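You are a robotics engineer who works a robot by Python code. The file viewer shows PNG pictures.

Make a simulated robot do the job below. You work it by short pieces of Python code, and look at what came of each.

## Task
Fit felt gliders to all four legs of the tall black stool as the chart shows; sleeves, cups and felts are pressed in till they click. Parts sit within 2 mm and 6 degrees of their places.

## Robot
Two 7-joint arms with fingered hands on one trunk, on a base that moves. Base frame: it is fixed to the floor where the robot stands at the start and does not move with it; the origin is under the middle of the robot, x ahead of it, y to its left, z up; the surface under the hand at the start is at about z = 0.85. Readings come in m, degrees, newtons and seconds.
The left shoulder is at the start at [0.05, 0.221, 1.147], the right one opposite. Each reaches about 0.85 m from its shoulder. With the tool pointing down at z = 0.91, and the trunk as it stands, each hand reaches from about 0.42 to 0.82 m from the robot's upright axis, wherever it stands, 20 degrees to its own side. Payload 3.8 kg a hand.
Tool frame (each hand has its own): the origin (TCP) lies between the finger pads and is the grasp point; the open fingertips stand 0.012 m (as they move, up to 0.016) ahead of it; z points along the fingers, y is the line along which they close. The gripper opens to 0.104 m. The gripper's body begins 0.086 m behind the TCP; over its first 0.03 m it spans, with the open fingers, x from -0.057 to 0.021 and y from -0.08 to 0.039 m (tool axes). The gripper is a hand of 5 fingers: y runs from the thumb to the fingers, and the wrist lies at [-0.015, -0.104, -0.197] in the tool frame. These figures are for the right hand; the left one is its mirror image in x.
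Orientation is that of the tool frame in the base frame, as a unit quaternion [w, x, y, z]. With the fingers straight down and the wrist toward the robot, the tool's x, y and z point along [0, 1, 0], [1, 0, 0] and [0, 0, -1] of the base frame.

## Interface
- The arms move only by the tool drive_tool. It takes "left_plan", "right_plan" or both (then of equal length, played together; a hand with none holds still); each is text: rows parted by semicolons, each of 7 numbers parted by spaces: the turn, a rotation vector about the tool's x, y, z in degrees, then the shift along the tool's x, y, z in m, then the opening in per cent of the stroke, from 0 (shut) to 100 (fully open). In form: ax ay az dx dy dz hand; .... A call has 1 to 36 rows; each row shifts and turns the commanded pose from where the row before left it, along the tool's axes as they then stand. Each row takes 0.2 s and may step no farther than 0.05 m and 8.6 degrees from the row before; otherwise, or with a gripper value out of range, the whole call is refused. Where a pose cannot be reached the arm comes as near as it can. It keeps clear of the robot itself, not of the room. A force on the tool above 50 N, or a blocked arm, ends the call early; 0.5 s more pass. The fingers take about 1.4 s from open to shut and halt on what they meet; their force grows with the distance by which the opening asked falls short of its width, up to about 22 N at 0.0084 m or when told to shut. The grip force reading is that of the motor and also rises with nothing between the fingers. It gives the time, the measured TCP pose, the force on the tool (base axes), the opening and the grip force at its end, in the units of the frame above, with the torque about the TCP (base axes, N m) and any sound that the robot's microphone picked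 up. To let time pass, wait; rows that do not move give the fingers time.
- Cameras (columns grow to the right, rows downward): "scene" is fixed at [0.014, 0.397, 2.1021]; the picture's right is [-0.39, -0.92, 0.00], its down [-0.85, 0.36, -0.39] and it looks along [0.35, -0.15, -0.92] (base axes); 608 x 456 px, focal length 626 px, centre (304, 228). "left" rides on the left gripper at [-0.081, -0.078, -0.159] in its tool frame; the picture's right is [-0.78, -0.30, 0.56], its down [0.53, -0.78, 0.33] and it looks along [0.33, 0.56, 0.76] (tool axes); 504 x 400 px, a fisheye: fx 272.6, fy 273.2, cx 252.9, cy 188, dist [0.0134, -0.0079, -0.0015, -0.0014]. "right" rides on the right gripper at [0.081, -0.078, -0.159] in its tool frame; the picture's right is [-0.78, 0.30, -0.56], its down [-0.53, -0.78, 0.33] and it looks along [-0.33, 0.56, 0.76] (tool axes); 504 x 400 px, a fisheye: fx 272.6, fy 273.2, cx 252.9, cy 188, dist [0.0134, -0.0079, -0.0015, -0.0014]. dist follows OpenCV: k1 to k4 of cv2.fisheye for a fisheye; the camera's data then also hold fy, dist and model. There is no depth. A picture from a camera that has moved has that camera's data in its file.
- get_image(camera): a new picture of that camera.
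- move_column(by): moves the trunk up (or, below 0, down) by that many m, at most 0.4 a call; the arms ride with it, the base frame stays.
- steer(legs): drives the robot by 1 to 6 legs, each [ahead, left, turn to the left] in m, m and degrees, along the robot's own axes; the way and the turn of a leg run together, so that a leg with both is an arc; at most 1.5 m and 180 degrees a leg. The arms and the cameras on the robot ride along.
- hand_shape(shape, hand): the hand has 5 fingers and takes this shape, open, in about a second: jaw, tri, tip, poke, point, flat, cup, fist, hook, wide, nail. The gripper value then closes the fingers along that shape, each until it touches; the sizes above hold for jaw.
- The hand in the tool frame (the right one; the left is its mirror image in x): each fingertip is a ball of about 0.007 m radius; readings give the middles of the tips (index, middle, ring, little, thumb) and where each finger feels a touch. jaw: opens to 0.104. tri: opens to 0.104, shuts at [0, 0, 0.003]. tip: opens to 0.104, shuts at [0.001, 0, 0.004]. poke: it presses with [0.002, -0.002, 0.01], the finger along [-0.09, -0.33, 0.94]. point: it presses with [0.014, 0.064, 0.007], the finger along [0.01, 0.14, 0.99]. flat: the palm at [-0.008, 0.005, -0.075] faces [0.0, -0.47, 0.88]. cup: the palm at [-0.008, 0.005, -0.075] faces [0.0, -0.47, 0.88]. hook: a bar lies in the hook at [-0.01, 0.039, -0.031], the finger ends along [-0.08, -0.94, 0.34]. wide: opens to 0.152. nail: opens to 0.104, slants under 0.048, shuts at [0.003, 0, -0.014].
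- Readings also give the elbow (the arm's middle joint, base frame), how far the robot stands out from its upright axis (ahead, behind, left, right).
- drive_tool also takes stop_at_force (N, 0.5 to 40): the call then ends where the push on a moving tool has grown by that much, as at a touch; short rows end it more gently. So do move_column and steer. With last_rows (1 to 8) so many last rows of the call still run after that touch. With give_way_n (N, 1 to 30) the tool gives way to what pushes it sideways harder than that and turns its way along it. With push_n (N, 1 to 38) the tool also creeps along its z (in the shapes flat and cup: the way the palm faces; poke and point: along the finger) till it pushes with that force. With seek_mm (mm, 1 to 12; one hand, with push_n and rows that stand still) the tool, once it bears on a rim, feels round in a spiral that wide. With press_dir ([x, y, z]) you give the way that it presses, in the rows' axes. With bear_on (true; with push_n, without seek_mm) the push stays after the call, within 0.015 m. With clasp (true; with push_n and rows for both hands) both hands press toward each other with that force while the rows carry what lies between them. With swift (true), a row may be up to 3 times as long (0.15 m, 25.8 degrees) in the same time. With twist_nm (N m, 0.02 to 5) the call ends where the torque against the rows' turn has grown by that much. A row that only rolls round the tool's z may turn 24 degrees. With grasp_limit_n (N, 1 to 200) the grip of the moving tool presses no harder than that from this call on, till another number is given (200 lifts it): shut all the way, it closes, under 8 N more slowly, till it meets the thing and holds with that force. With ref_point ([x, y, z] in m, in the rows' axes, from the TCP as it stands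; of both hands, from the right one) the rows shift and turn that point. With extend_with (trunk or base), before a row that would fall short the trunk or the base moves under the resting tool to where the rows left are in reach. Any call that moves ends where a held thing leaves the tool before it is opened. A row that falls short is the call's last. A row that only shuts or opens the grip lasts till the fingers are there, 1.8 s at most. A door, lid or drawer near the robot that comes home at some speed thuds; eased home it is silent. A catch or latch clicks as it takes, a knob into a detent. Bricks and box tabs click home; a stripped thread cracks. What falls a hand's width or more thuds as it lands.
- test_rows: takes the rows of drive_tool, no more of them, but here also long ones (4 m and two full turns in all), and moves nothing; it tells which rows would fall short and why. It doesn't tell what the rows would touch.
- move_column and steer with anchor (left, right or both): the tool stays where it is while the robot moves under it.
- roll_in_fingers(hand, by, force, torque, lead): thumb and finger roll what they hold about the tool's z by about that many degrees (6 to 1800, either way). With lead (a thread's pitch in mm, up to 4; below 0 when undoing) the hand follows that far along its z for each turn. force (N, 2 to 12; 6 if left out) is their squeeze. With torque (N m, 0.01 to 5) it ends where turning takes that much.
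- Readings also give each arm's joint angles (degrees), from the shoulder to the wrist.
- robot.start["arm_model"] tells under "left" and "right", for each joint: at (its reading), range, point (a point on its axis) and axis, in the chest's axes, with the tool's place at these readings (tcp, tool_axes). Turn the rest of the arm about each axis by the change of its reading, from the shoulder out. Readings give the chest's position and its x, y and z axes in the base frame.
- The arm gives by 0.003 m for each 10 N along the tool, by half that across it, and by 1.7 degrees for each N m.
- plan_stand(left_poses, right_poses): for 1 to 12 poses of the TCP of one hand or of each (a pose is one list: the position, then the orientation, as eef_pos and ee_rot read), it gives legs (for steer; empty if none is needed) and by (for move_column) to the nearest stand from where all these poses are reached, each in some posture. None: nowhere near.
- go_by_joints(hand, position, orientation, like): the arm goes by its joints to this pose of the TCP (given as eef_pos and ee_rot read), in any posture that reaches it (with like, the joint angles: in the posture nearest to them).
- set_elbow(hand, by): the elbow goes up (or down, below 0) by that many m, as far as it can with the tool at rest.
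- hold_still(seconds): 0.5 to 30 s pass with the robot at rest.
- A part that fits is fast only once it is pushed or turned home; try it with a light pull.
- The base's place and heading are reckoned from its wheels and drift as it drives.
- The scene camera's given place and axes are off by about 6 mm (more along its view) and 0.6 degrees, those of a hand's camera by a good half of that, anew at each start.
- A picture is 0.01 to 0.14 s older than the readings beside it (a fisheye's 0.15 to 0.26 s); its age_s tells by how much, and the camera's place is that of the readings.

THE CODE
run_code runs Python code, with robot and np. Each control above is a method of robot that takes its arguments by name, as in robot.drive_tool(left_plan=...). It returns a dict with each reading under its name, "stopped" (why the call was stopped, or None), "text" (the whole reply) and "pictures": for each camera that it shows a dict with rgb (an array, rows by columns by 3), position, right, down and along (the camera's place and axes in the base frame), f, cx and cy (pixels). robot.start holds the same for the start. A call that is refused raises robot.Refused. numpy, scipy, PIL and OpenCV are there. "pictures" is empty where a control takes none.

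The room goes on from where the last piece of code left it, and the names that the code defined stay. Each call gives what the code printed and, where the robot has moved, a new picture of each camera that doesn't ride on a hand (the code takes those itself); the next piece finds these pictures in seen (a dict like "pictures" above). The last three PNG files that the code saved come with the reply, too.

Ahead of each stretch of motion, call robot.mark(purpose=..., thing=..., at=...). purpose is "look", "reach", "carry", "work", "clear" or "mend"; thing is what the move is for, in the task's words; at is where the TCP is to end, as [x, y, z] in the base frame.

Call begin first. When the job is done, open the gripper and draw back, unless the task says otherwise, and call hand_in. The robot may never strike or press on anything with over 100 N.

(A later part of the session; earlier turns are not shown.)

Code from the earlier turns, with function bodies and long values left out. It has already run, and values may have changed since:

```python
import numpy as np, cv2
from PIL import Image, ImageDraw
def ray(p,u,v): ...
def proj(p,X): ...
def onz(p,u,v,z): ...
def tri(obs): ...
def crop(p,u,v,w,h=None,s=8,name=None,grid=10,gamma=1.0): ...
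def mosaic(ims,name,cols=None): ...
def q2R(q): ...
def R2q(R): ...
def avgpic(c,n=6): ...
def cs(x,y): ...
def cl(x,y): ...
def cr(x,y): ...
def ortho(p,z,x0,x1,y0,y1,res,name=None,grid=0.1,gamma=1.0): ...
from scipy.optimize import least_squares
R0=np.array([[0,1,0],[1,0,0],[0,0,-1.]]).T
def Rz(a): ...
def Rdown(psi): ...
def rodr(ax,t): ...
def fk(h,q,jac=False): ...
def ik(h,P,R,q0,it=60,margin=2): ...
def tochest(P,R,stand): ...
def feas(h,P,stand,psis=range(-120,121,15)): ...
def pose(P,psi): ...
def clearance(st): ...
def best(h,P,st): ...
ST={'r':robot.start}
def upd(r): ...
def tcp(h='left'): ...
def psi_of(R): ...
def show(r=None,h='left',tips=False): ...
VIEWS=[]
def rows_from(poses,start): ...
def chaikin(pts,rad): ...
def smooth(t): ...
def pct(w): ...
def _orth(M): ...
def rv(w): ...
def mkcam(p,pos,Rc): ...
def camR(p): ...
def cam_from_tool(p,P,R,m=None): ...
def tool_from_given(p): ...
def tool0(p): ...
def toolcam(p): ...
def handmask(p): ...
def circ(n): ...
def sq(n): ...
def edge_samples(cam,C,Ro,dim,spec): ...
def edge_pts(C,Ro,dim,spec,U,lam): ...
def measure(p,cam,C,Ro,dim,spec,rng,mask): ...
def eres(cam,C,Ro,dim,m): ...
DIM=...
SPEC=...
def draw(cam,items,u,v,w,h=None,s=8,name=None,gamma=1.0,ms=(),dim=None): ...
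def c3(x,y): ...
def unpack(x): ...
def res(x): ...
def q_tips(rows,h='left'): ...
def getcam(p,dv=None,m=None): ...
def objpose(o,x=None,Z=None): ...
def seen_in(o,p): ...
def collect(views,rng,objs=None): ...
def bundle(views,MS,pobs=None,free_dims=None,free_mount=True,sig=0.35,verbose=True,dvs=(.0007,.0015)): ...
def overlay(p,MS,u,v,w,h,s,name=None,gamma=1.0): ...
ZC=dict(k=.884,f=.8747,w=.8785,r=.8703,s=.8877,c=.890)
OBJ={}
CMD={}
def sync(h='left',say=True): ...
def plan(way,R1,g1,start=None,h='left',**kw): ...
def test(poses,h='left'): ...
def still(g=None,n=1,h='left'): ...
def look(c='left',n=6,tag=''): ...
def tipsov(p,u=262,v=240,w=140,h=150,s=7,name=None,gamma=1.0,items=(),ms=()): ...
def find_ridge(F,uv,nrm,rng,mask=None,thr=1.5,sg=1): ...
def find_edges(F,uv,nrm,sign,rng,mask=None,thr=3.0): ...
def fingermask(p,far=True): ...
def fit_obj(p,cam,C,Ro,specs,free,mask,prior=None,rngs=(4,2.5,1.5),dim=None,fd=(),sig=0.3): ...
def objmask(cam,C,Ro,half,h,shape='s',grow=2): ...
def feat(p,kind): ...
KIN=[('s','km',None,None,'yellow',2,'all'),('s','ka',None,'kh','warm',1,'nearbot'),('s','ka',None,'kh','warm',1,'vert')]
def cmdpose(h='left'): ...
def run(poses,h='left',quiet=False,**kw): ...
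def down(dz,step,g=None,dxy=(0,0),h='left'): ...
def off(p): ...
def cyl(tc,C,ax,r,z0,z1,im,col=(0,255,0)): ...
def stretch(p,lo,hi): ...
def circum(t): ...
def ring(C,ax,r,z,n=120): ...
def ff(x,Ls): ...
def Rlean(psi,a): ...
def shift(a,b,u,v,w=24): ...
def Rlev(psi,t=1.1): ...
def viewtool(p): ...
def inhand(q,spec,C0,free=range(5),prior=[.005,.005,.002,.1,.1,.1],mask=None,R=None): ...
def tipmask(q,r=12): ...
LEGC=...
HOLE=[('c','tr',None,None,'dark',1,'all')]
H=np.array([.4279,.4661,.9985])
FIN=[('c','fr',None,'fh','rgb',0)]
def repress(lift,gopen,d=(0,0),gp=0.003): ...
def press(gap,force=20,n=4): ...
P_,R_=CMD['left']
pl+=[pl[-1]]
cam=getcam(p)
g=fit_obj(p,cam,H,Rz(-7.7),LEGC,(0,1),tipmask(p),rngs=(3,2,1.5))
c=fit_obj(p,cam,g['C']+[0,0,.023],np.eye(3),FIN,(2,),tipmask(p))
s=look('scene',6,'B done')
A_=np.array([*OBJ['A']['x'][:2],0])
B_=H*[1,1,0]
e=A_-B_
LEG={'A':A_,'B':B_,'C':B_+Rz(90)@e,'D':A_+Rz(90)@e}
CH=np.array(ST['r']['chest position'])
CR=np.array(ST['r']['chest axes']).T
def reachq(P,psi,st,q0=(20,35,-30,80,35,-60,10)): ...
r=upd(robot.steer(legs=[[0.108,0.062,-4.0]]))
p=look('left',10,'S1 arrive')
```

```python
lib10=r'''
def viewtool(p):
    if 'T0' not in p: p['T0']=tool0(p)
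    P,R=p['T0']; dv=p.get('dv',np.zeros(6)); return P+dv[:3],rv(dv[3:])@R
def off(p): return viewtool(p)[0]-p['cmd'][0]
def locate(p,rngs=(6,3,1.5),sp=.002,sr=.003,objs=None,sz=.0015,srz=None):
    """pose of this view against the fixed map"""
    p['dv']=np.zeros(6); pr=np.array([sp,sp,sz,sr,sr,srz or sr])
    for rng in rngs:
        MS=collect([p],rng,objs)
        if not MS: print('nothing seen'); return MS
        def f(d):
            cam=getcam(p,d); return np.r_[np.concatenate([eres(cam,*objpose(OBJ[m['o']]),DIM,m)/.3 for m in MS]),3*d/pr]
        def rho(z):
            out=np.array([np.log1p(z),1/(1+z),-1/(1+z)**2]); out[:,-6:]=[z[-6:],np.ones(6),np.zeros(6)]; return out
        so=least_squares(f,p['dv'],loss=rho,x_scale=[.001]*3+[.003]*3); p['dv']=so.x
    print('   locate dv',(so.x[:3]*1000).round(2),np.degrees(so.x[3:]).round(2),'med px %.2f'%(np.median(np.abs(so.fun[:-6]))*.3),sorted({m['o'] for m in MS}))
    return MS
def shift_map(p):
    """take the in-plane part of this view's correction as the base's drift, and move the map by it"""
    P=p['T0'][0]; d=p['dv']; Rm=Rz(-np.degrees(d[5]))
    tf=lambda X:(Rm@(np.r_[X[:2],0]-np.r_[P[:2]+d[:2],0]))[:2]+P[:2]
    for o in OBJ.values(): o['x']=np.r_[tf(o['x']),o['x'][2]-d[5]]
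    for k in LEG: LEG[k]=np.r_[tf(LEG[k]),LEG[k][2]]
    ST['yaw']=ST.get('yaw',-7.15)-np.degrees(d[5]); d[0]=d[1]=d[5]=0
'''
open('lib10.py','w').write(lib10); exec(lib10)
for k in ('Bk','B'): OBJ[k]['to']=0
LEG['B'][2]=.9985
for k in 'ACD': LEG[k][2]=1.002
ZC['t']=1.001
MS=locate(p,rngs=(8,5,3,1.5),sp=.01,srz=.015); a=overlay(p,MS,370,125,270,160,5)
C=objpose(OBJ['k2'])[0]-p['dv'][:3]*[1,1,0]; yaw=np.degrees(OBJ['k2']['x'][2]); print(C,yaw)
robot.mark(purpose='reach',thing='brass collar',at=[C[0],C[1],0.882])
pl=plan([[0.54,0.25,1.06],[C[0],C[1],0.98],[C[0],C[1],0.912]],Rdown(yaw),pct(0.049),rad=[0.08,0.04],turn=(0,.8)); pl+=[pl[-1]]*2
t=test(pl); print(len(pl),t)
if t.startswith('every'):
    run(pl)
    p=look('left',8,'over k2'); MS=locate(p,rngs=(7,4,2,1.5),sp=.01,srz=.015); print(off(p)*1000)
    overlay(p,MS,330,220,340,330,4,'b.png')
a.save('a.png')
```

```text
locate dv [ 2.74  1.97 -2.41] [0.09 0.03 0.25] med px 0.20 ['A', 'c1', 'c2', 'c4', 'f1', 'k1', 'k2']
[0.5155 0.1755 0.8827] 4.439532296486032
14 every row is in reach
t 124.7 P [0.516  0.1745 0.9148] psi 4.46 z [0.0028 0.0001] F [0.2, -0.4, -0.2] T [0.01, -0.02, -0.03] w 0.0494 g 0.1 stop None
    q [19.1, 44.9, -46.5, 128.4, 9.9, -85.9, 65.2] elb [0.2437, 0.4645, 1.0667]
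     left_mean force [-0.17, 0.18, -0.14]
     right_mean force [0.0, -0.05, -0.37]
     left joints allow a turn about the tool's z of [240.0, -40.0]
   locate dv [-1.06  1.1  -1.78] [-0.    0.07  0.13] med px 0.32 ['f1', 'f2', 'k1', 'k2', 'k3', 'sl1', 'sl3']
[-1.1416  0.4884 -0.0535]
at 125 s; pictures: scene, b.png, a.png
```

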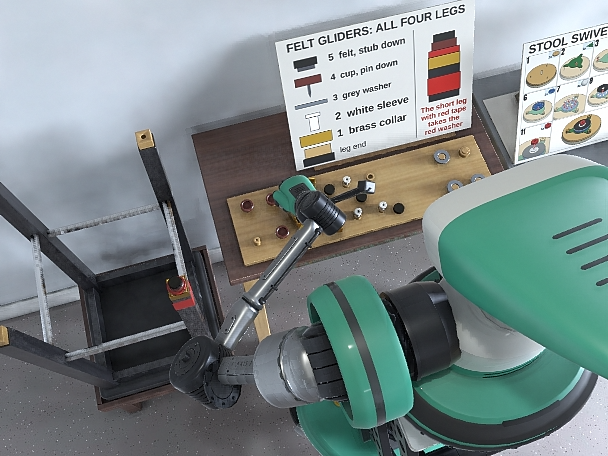

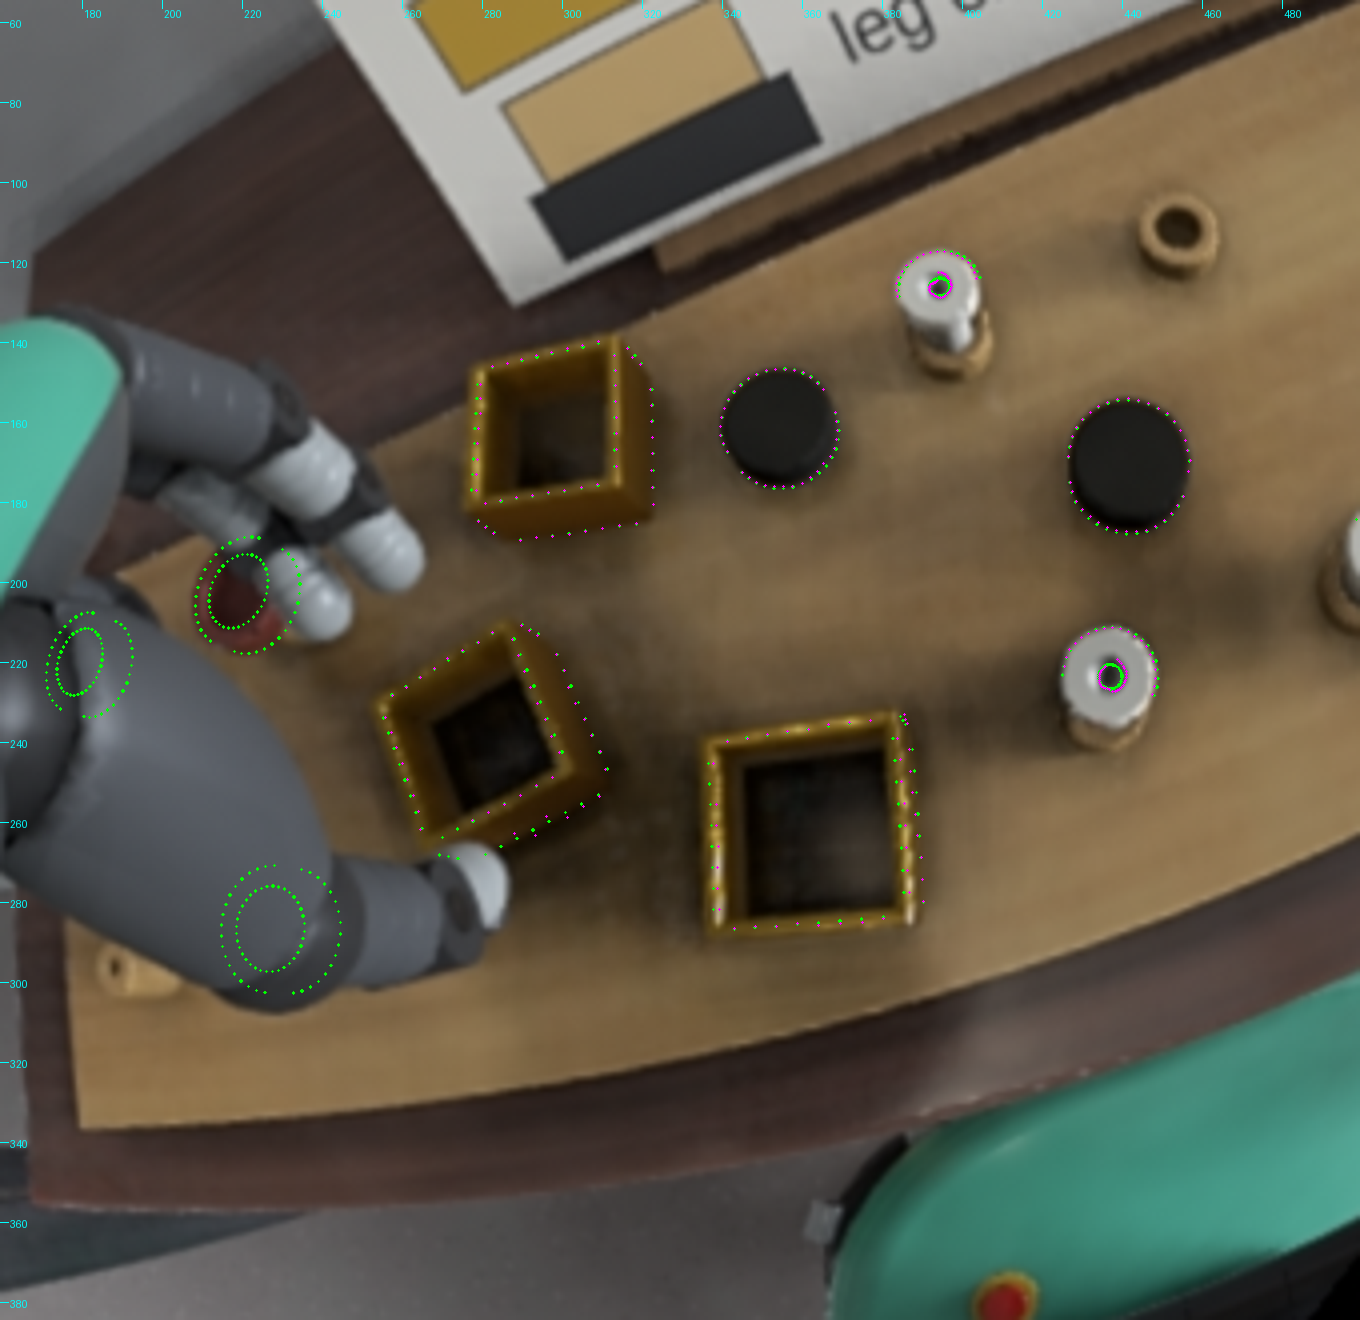

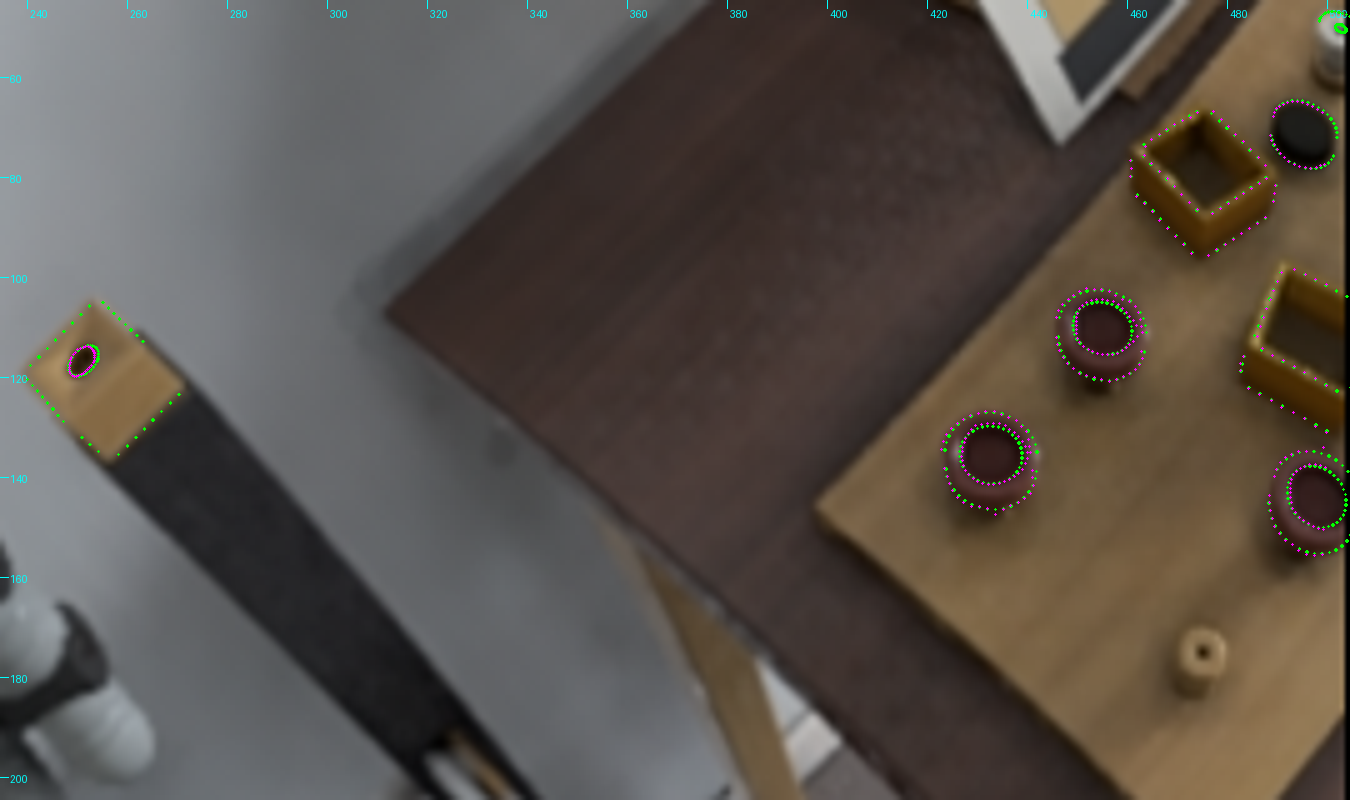

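```python
lib11=r'''
def segd(a,b,c,d):
    t=np.linspace(0,1,25)[:,None]; X=a+(b-a)*t; e=d-c; u=np.clip((X-c)@e/(e@e),0,1)[:,None]; return np.linalg.norm(X-(c+u*e),axis=1).min()
def armclear(poses,say=True):
    r=ST['r']; ch=np.array(r['chest position']); cr_=np.array(r['chest axes']).T; q=np.array(r['left_joint angles'],float); best=(9,None,None)
    for i,(P,R,g) in enumerate(poses):
        q,e=ik('left',cr_.T@(P-ch),cr_.T@R,q); J=fk('left',q)[2]@cr_.T+ch; el=J[3]
        for k,L_ in LEG.items():
            a,b=np.array([L_[0],L_[1],1.0]),np.array([L_[0],L_[1],.6])
            for nm,(u,v,rad) in dict(upper=(J[1],el,.055),elbow=(el,el+1e-6,.07),fore=(J[4],J[5],.04),fore0=(el,J[4],.05)).items():
                dd=segd(u,v,a,b)-rad-.025
                if dd<best[0]: best=(round(dd,3),k+' '+nm,i)
    if say: print('   arm clearance',best,'end q',q.round(0),'elbow',el.round(3))
    return best[0]
def go(pl,minclear=0.02,**kw):
    t=test(pl); c=armclear(pl)
    if not t.startswith('every') or c<minclear: raise Exception('not run: '+t+' clearance %.3f'%c)
    return run(pl,**kw)
'''
open('lib11.py','w').write(lib11); exec(lib11)
C=objpose(OBJ['k2'])[0]; tg=np.array([C[0],C[1],0.8815])-off(p)*[1,1,0]+Rdown(yaw)@[0,.001,0]
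pl=plan([tg],Rdown(yaw),pct(0.049),v=0.014); pl+=[(pl[-1][0],pl[-1][1],0)]
run(pl,grasp_limit_n=15); print(ST['r']['left_fingertips']); OBJ['k2']['to']=p['id']+1
p=look('left',6,'grip k2'); print(off(p)*1000); tipsov(p,265,240,100,100,8,'a.png',gamma=.8)
A_=LEG['A']; P_=CMD['left'][0]
pl=plan([[P_[0],P_[1],0.97],[0.66,0.33,1.075],[A_[0],A_[1],1.075],[A_[0]+.001,A_[1],1.036]],Rdown(-7.1),0,rad=[0.06,0.06,0.03],turn=(0.1,0.8)); print(len(pl),test(pl)); armclear(pl)
```

```text
t 127.3 P [0.5193 0.1761 0.881 ] psi 4.30 z [ 0.0015 -0.0014] F [-0.3, -0.4, 0.1] T [0.0, -0.02, -0.02] w 0.0314 g 15.3 stop None
    q [17.1, 44.4, -47.9, 124.0, 7.0, -80.8, 65.9] elb [0.2366, 0.4571, 1.0621]
     left_touch [[-0.0088, 0.017, 0.0047], [0.0078, 0.0182, 0.0034], None, None, [-0.0016, -0.0189, 0.003]]
     left joints allow a turn about the tool's z of [240.0, -50.0]
[[-0.0096, 0.0222, 0.0037], [0.0075, 0.0216, 0.0041], [0.0251, -0.007, -0.061], [0.0356, -0.007, -0.0671], [-0.0002, -0.0244, 0.0025]]
[-1.2996 -0.2254 -0.8362]
14 every row is in reach
   arm clearance (np.float64(0.083), 'B fore0', 3) end q [ 51.  47. -27.  71.  53. -70.   1.] elbow [0.335 0.471 1.156]
at 127 s; pictures: scene, a.png
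```

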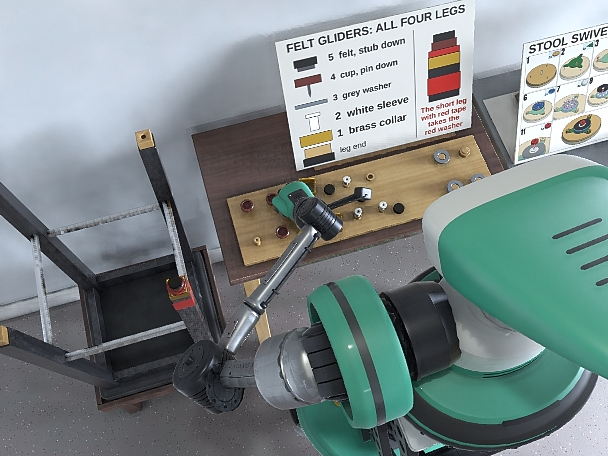

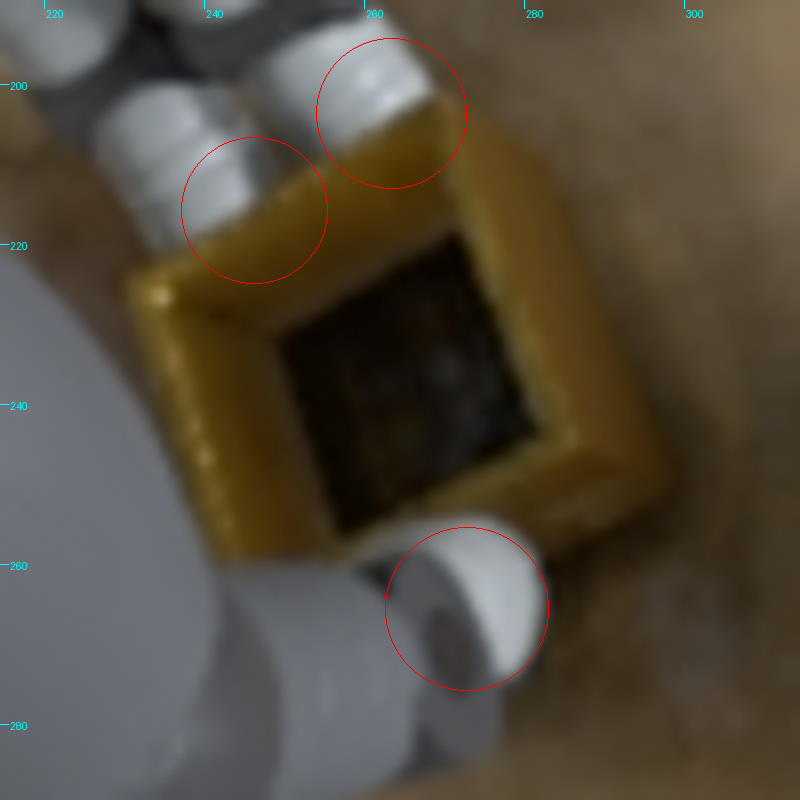

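```python
robot.mark(purpose='carry',thing='brass collar',at=[A_[0]+.001,A_[1],1.0])
pl+=[pl[-1]]*2; go_=globals()['go']
exec(lib11); run_ok=go
run_ok(pl); print(ST['r']['left_fingertips'])
DIM.update(ta=.0151,th=.020)
TEN=[('s','ta',None,'th','warm',1,'sil')]
def collar_state(tag,L_,C0=(0.0005,-0.001,-0.001),R0_=None,name='a.png'):
    p=look('left',10,tag); cam=getcam(p); tc=toolcam(p); Pv,Rv=viewtool(p); print('   off',(off(p)*1000).round(2))
    f=fit_obj(p,tc,np.array(C0),R0.T if R0_ is None else R0_,KIN,range(6),fingermask(p,False),prior=[.004,.004,.001,.02,.02,.05],rngs=(3,2,1.5))
    mk=fingermask(p)|objmask(tc,f['C'],f['R'],.018,.019,grow=1)
    g=fit_obj(p,cam,L_,Rz(ST.get('yaw',-7.15)),[('s','ta',None,'th','warm',1,'nearbot'),('s','ta',None,'th','warm',1,'vert')],(0,1,5),mk,prior=[.005]*3+[.01]*3,rngs=(4,2.5,1.5))
    Cw=Pv+Rv@f['C']; Rw=Rv@f['R']; Cb=Cw-Rw[:,2]*.019
    dy=(np.degrees(np.arctan2(g['R'][1,0],g['R'][0,0])-np.arctan2(Rw[1,0],Rw[0,0]))+45)%90-45
    print('   collar in tool',(f['C']*1000).round(2),'tilt',np.degrees(Rw[:2,2]).round(2),'med %.2f'%f['med'],'| leg',g['C'],'med %.2f n %d'%(g['med'],g['n']),'| d',((g['C']-Cb)*1000).round(2),'dyaw %.2f'%dy)
    draw(cam,[(Cw,Rw,KIN),(g['C'],g['R'],SPEC['t'])],280,240,110,100,9,name,gamma=.75)
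    return f,g,g['C']-Cb,dy
f,g,d,dy=collar_state('collar over A',LEG['A'])
```

```text
arm clearance (np.float64(0.083), 'B fore0', 3) end q [ 51.  47. -27.  71.  53. -70.   1.] elbow [0.335 0.471 1.156]
t 130.7 P [0.7566 0.425  1.0344] psi -6.97 z [ 0.0028 -0.0002] F [0.1, 0.5, -1.1] T [0.0, 0.0, 0.0] w 0.0305 g 15.0 stop None
    q [50.5, 47.1, -26.9, 71.5, 53.1, -69.2, 0.8] elb [0.3344, 0.4687, 1.1537]
     left_mean force [0.25, 0.05, -0.88]
     left_touch [[-0.0091, 0.0165, 0.0043], [0.0085, 0.0172, 0.0039], None, None, [-0.0007, -0.0192, 0.0034]]
     right_mean force [-0.15, 0.04, 0.11]
     left joints allow a turn about the tool's z of [50.0, -110.0]
[[-0.0096, 0.0222, 0.0037], [0.0075, 0.0216, 0.0041], [0.0245, -0.0036, -0.0668], [0.0369, -0.0058, -0.0698], [-0.0009, -0.0238, 0.0035]]
   off [ 0.13 -0.36 -2.02]
   collar in tool [ 0.33  0.06 -0.44] tilt [-0.02 -0.91] med 0.22 | leg [0.7554 0.4224 1.002 ] med 0.05 n 20 | d [ -1.15  -2.9  -13.42] dyaw -0.66
at 131 s; pictures: scene, a.png
```

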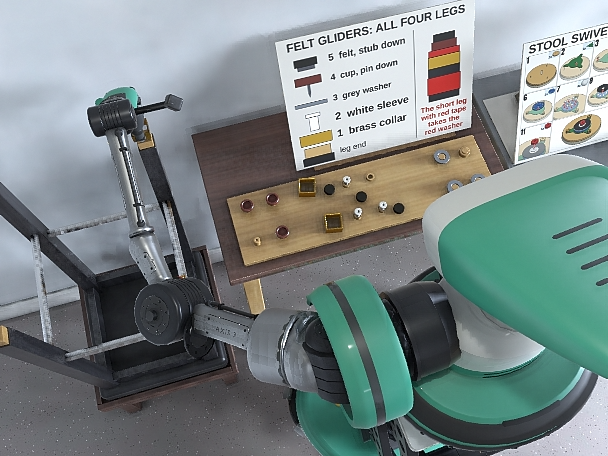

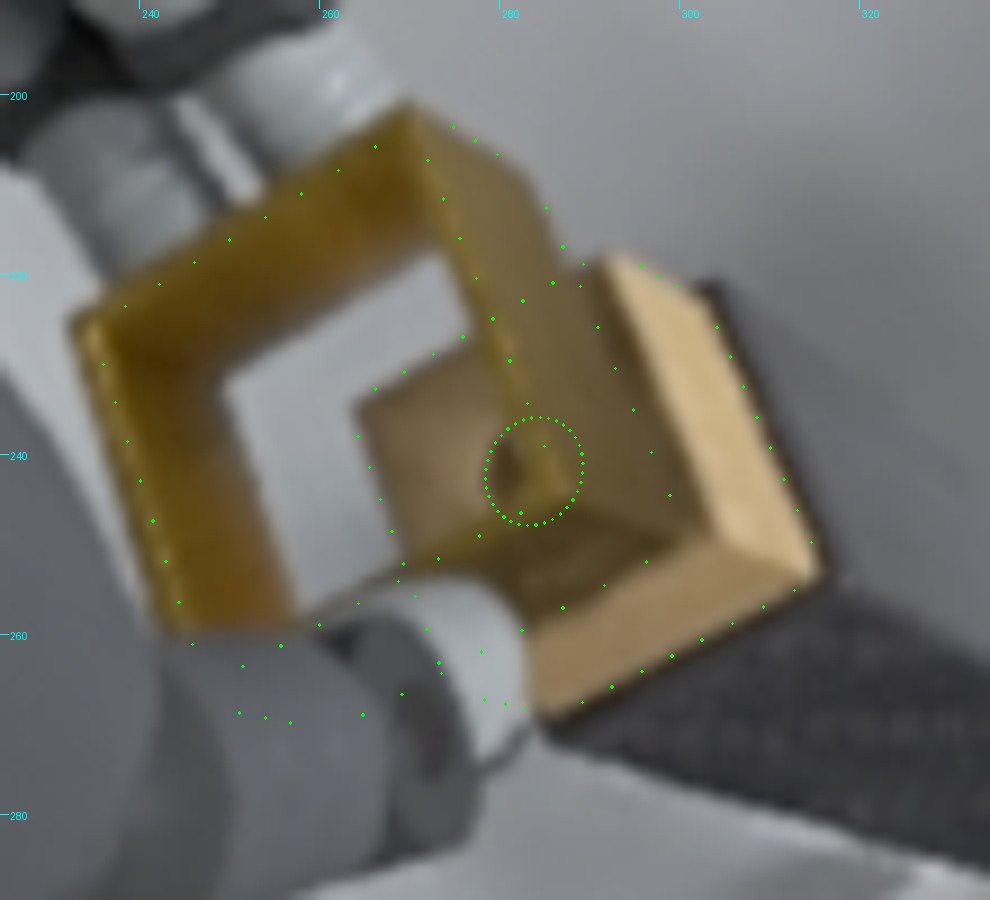

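```python
def guarded(dxy,dz,slow,force,dpsi=0,step=0.005,fine=0.002):
    P_,R_=CMD['left']; g=ST['g_left']; Rn=Rz(dpsi)@R_; P1=P_+[dxy[0],dxy[1],0]
    fast=max(dz-slow,0); n=int(np.ceil(fast/step)); zs=[fast*i/n for i in range(1,n+1)]; m=int(np.ceil((dz-fast)/fine)); zs+=[fast+(dz-fast)*i/m for i in range(1,m+1)]
    pl=[(P1-[0,0,z],Rn,g) for z in zs]
    if np.hypot(*dxy)>0.0015: pl=[(P1-[0,0,.001],Rn,g)]+pl
    return run(pl,stop_at_force=force)
robot.mark(purpose='work',thing='brass collar',at=[0.7555,0.4224,1.0])
guarded((-.0009,-.0026),0.040,0.010,8,dpsi=-0.3)
p=look('left',8,'collar on A'); print(off(p)*1000,viewtool(p)[0]); crop(p,275,240,110,100,s=9,name='a.png',gamma=.75)
```

```text
t 132.7 P [0.7565 0.4219 1.0188] psi -7.38 z [0.0043 0.0011] F [0.9, 1.1, 2.5] T [0.01, 0.01, -0.04] w 0.0307 g 15.3 stop stopped in row 8 (left hand): the force on the tool changed by as much as was asked; the commanded pose now lies on the row's line, as far along as the tool got
    q [48.7, 46.7, -26.8, 71.4, 53.0, -67.3, 0.3] elb [0.3319, 0.4683, 1.1484]
     left_touch [[-0.0089, 0.0171, 0.0037], [0.0081, 0.0168, 0.0044], None, None, [-0.001, -0.0192, 0.0032]]
     left joints allow a turn about the tool's z of [50.0, -110.0]
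     stopped in row 8 (left hand) the force on the tool changed by as much as was asked; the commanded pose now lies on the row's line, as far along as the tool got
   sync d [-0.17 -0.32 21.12] [0.   0.   0.01]
   cmd [0.7553 0.4221 1.0171]
[0.0887 0.0142 0.5348] [0.7554 0.4221 1.0177]
at 133 s; pictures: scene, a.png
```

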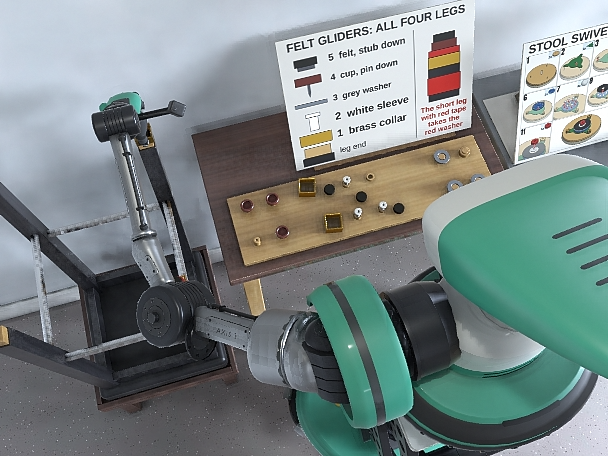

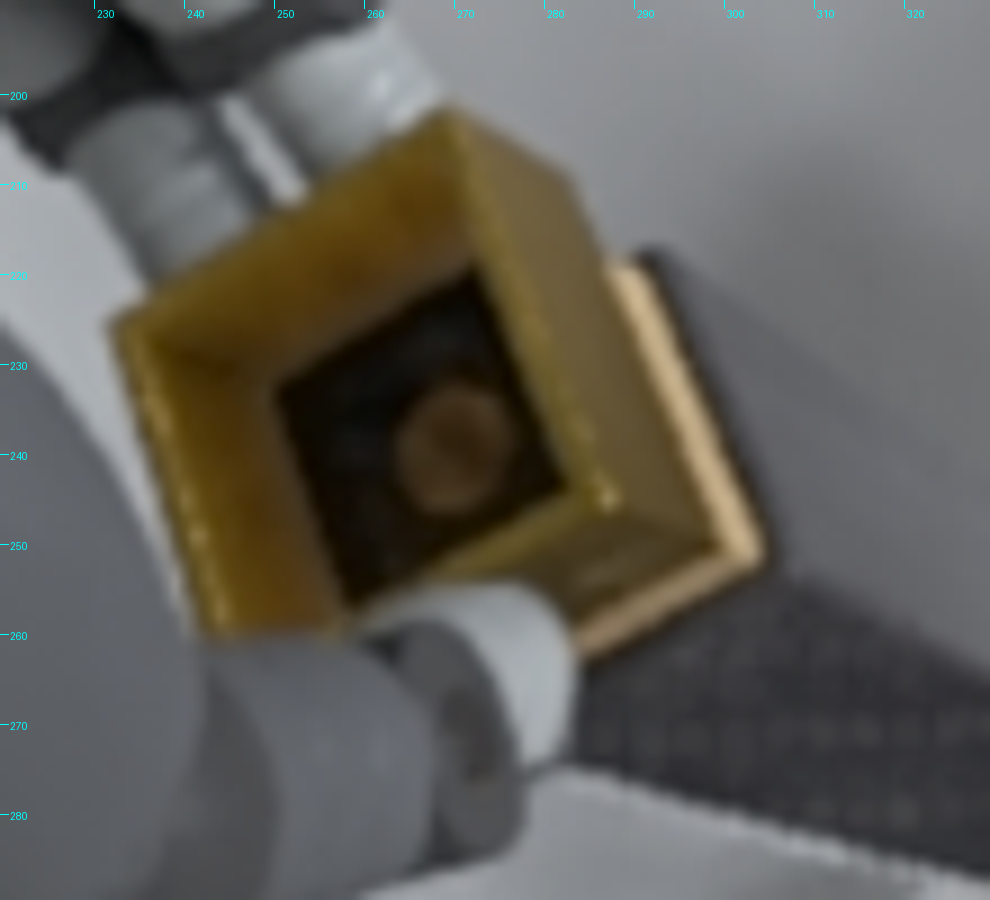

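```python
guarded((.0008,.0009),0.021,0.021,8,fine=0.0025)
p=look('left',8,'collar on A'); print(off(p)*1000,viewtool(p)[0]); crop(p,275,240,110,100,s=9,name='a.png',gamma=.75)
```

```text
t 134.0 P [0.7567 0.4227 1.0183] psi -7.38 z [0.0043 0.0011] F [-1.2, -1.0, 2.7] T [-0.03, -0.03, -0.02] w 0.0307 g 15.0 stop stopped in row 4 (left hand): the force on the tool changed by as much as was asked; the commanded pose now lies on the row's line, as far along as the tool got
    q [48.9, 46.5, -26.8, 70.8, 52.9, -67.3, -0.1] elb [0.3325, 0.4726, 1.1491]
     left_touch [[-0.0083, 0.0166, 0.0045], [0.008, 0.0168, 0.0032], None, None, [-0.0012, -0.0188, 0.0041]]
     left joints allow a turn about the tool's z of [50.0, -110.0]
     stopped in row 4 (left hand) the force on the tool changed by as much as was asked; the commanded pose now lies on the row's line, as far along as the tool got
   sync d [ 0.05  0.   20.75] [-0.04  0.   -0.  ]
   cmd [0.7561 0.423  1.0169]
[0.0527 0.0933 0.4053] [0.7562 0.4231 1.0173]
at 134 s; pictures: scene, a.png
```

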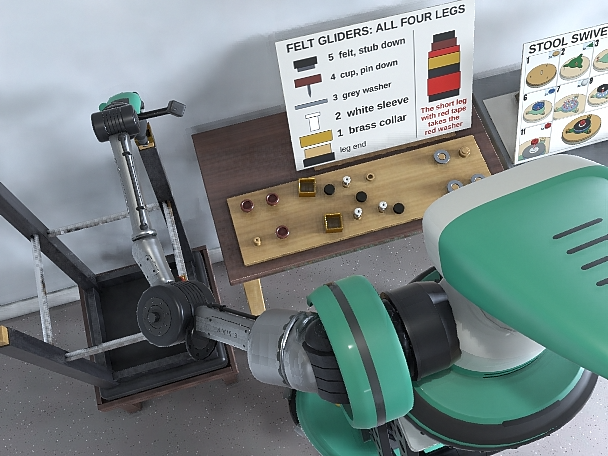

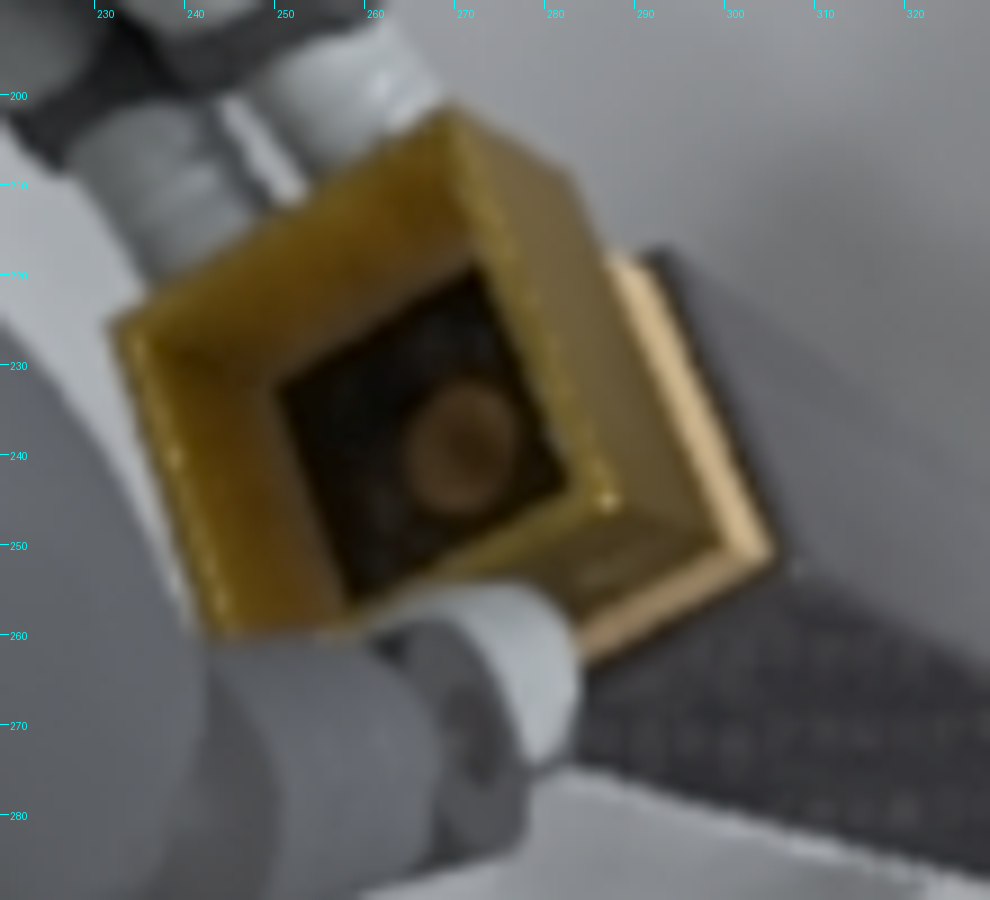

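```python
V={q['id']:q for q in VIEWS}
KIN2=KIN+[('s','kb','kz',None,'dark',1,'far')]
DIM.update(kb=.0156,kz=.017)
def rel(p,ztop=.019,s=10):
    tc=toolcam(p)
    f=fit_obj(p,tc,np.array([0.0005,-0.001,-0.001]),R0.T,KIN,range(6),fingermask(p,False),prior=[.004,.004,.0003,.005,.005,.05],rngs=(3,2,1.5))
    mk=fingermask(p)|objmask(tc,f['C'],f['R'],.018,.019,grow=0); C0=f['C']-f['R'][:,2]*ztop
    g=fit_obj(p,tc,C0,f['R'],[('s','ta',None,'th','warm',1,'nearbot'),('s','ta',None,'th','warm',1,'vert')],(0,1,5),mk,prior=[.005]*3+[.05]*3,rngs=(3,2,1.5))
    h=fit_obj(p,tc,C0,f['R'],[('c','tr',None,None,'light',1,'all')],(0,1),None,rngs=(3,2,1.5))
    print(p['id'],p['tag'],'collar',(f['C']*1000).round(2),np.degrees(f['x'][3:6]).round(2),'| edges',((g['C']-C0)*1000).round(2),'yaw',np.degrees(g['x'][5]).round(2),'| hole',((h['C']-C0)*1000).round(2),round(h['med'],2))
    return draw(tc,[(f['C'],f['R'],KIN),(g['C'],g['R'],TEN),(h['C'],h['R'],HOLE)],268,236,84,80,s,gamma=.6)
ims=[rel(V[11]),rel(VIEWS[-2]),rel(VIEWS[-1])]
mosaic([ims[0],ims[2]],'a.png')
```

```text
11 on B collar [ 0.09 -2.16 -0.96] [ 0.03 -0.01 -0.26] | edges [0.45 0.17 0.  ] yaw 0.53 | hole [1.37 0.1  0.  ] 0.55
65 collar on A collar [ 0.56 -0.17 -0.94] [ 0.03  0.01 -1.05] | edges [0.98 0.57 0.  ] yaw 0.7 | hole [0.79 0.79 0.  ] 0.61
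66 collar on A collar [ 0.72 -0.25 -0.95] [ 0.04 -0.03  0.07] | edges [0.33 0.31 0.  ] yaw -0.43 | hole [0.64 0.18 0.  ] 0.5
at 134 s; pictures: a.png
```

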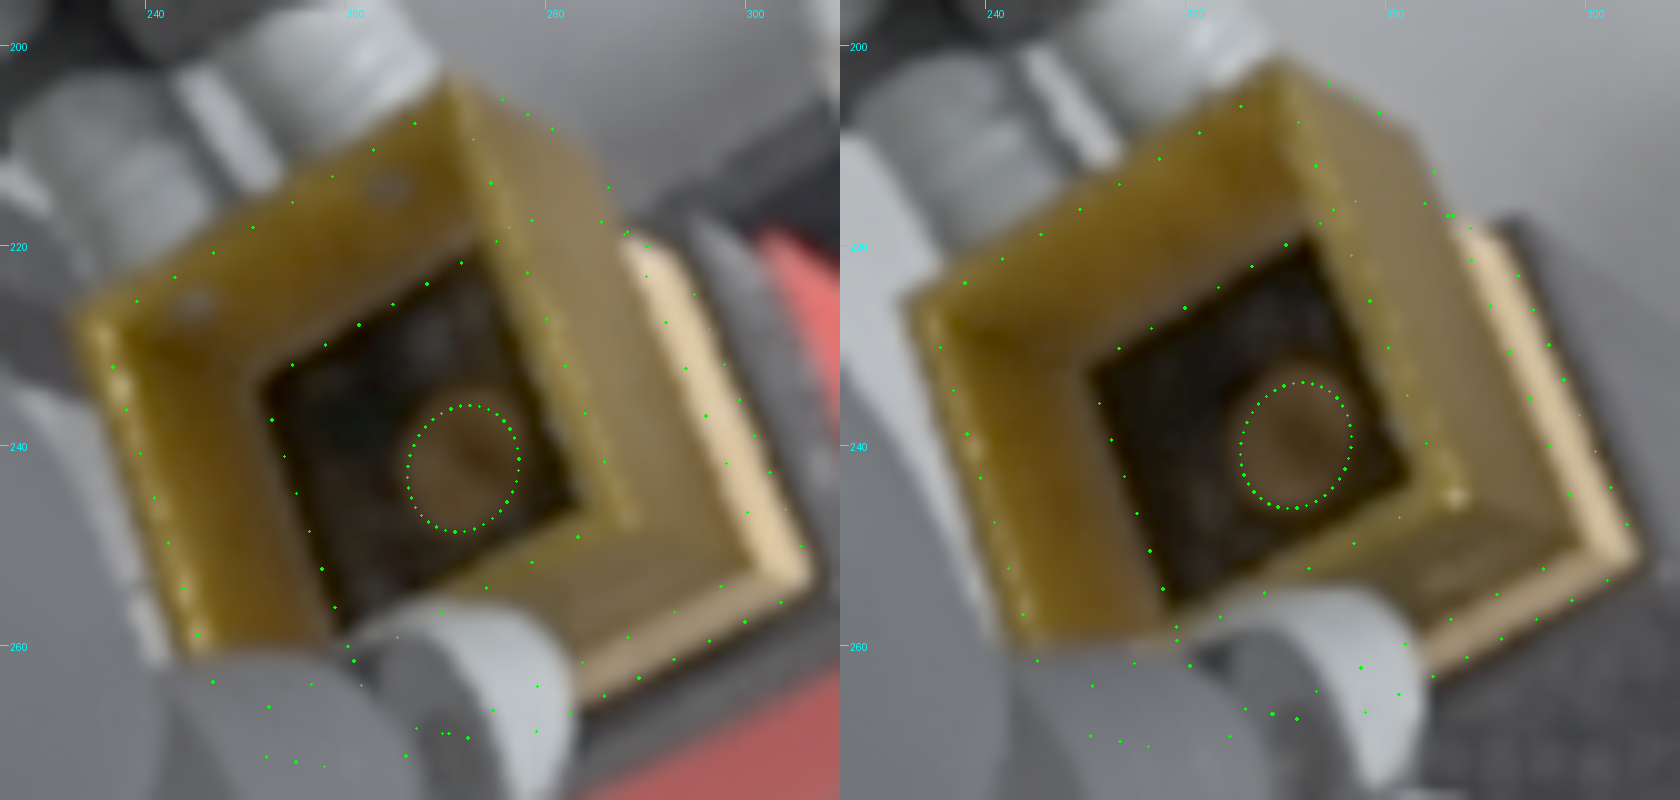

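```python
r=run(still(n=2),push_n=10,seek_mm=2); print(r['text'].split('\n')[-3:])
p=look('left',8,'collar on A'); print(off(p)*1000,viewtool(p)[0]); crop(p,275,240,110,100,s=9,name='a.png',gamma=.75)
```

```text
t 138.9 P [0.7588 0.4237 0.9968] psi -6.97 z [-0.0073 -0.0038] F [-1.2, 0.1, 2.6] T [-0.01, 0.0, -0.04] w 0.0294 g 15.1 stop stopped in row 2 (left hand): it sank and bears again, or is held from two sides; the commanded pose is now the measured one
    q [48.3, 45.1, -27.2, 68.2, 52.1, -65.5, -0.7] elb [0.3347, 0.4638, 1.1412]
     left_mean force [-0.03, -0.11, 3.28]
     left_touch [[-0.0089, 0.0167, 0.0033], [0.0093, 0.0167, 0.0041], None, None, [-0.0007, -0.0186, 0.0036]]
     right_mean force [-0.02, 0.02, 0.11]
     left joints allow a turn about the tool's z of [40.0, -100.0]
     the left tool went since the first touch [0.0029, 0.0006, -0.0208]
     stopped in row 2 (left hand) it sank and bears again, or is held from two sides; the commanded pose is now the measured one
   sync d [  3.41   0.7  -21.25] [-0.14  0.56  0.61]
   cmd [0.7595 0.4237 0.9956]
['chest position: [0.0896, 0.0591, 1.2751]', 'chest axes: [[0.997, -0.0698, -0.0332], [0.0698, 0.9976, 0.0002], [0.0331, -0.0025, 0.9994]]', 'stopped in row 2 (left hand): it sank and bears again, or is held from two sides; the commanded pose is now the measured one']
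[-1.5437 -0.4984  0.5876] [0.758  0.4232 0.9962]
at 139 s; pictures: scene, a.png
```

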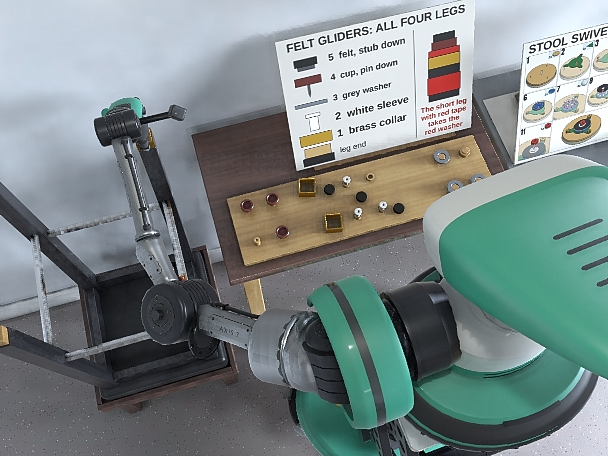

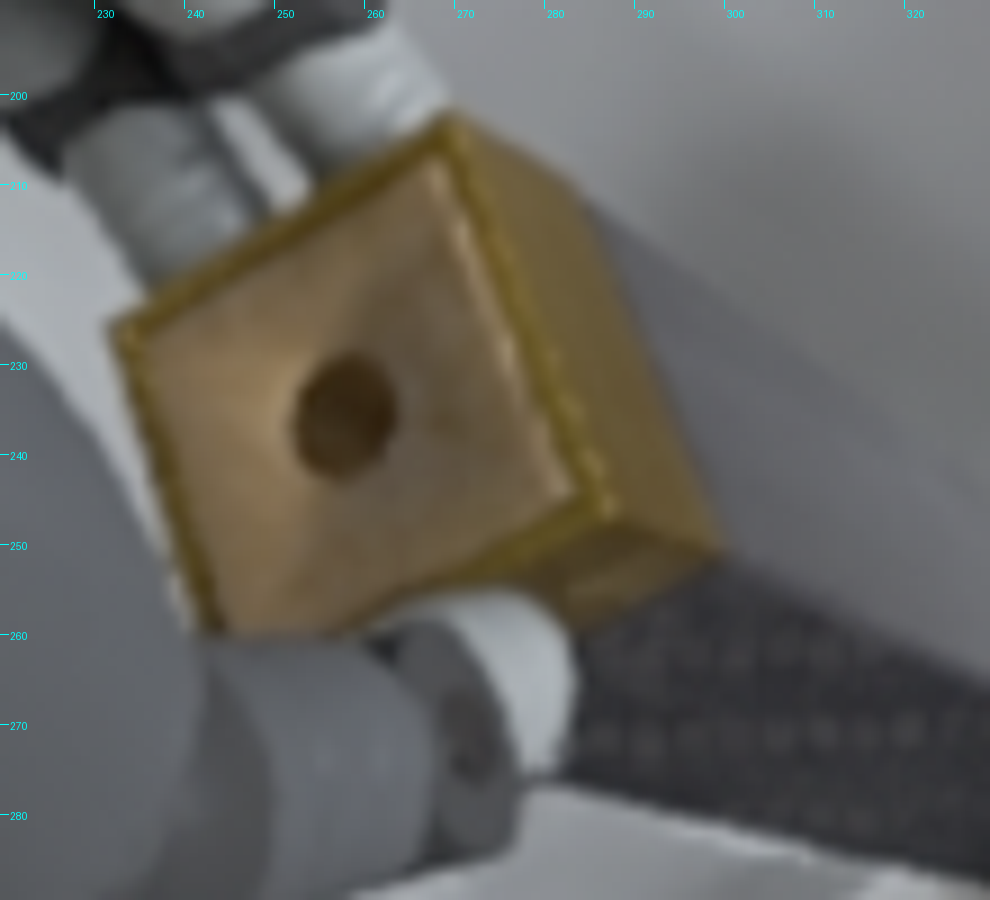

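```python
def holefit(p,L_,z=None):
    cam=getcam(p); L_=np.array(L_,float)
    if z: L_[2]=z
    h=fit_obj(p,cam,L_,np.eye(3),HOLE,(0,1),None,rngs=(5,3,1.5)); return h
p=VIEWS[-1]; h=holefit(p,[.7576,.4238,.999]); print(h['C'],h['med'])
LEG['A']=np.array([h['C'][0],h['C'][1],.999]); OBJ['A']['to']=0
C=objpose(OBJ['k1'])[0]; yaw=np.degrees(OBJ['k1']['x'][2])
robot.mark(purpose='clear',thing='brass collar',at=[0.758,0.423,1.05])
P_,R_=CMD['left']; g_=pct(0.049)
run([(P_+[0,0,.0005],R_,g_),(P_+[0,0,.001],R_,g_)],grasp_limit_n=200,quiet=True)
robot.mark(purpose='reach',thing='brass collar',at=[C[0],C[1],0.882])
tg=np.array([C[0],C[1],0.8815])+Rdown(yaw)@[0,.0005,0]
pl=plan([[P_[0],P_[1],1.06],[0.66,0.30,1.05],[C[0],C[1],0.97],tg+[0,0,.02]],Rdown(yaw),g_,rad=[0.03,0.06,0.04],turn=(0.15,.8)); pl+=[pl[-1]]
run_ok(pl)
p=look('left',8,'over k1'); MS=locate(p,rngs=(4,2,1.5)); print(off(p)*1000)
overlay(p,MS,300,230,240,220,5,'a.png')
```

```text
[0.7565 0.4239 0.999 ] 0.058923744181657814
   arm clearance (np.float64(0.064), 'B fore0', 14) end q [ 25.  40. -44. 113.  26. -68.  33.] elbow [0.27  0.441 1.065]
t 144.1 P [0.5745 0.1401 0.8994] psi -22.02 z [-0.0022  0.0033] F [0.0, 0.5, -0.3] T [0.03, -0.02, 0.01] w 0.0494 g 0.1 stop None
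    q [24.7, 39.7, -43.8, 113.7, 25.1, -68.2, 33.1] elb [0.2703, 0.4399, 1.062]
     left joints allow a turn about the tool's z of [200.0, -90.0]
   locate dv [-0.09  0.75 -1.67] [-0.14 -0.    0.06] med px 0.29 ['c1', 'c2', 'c4', 'f1', 'f2', 'k1', 'k3', 'sl1', 'sl3']
[-1.8187  1.4306 -4.644 ]
at 144 s; pictures: scene, a.png
```

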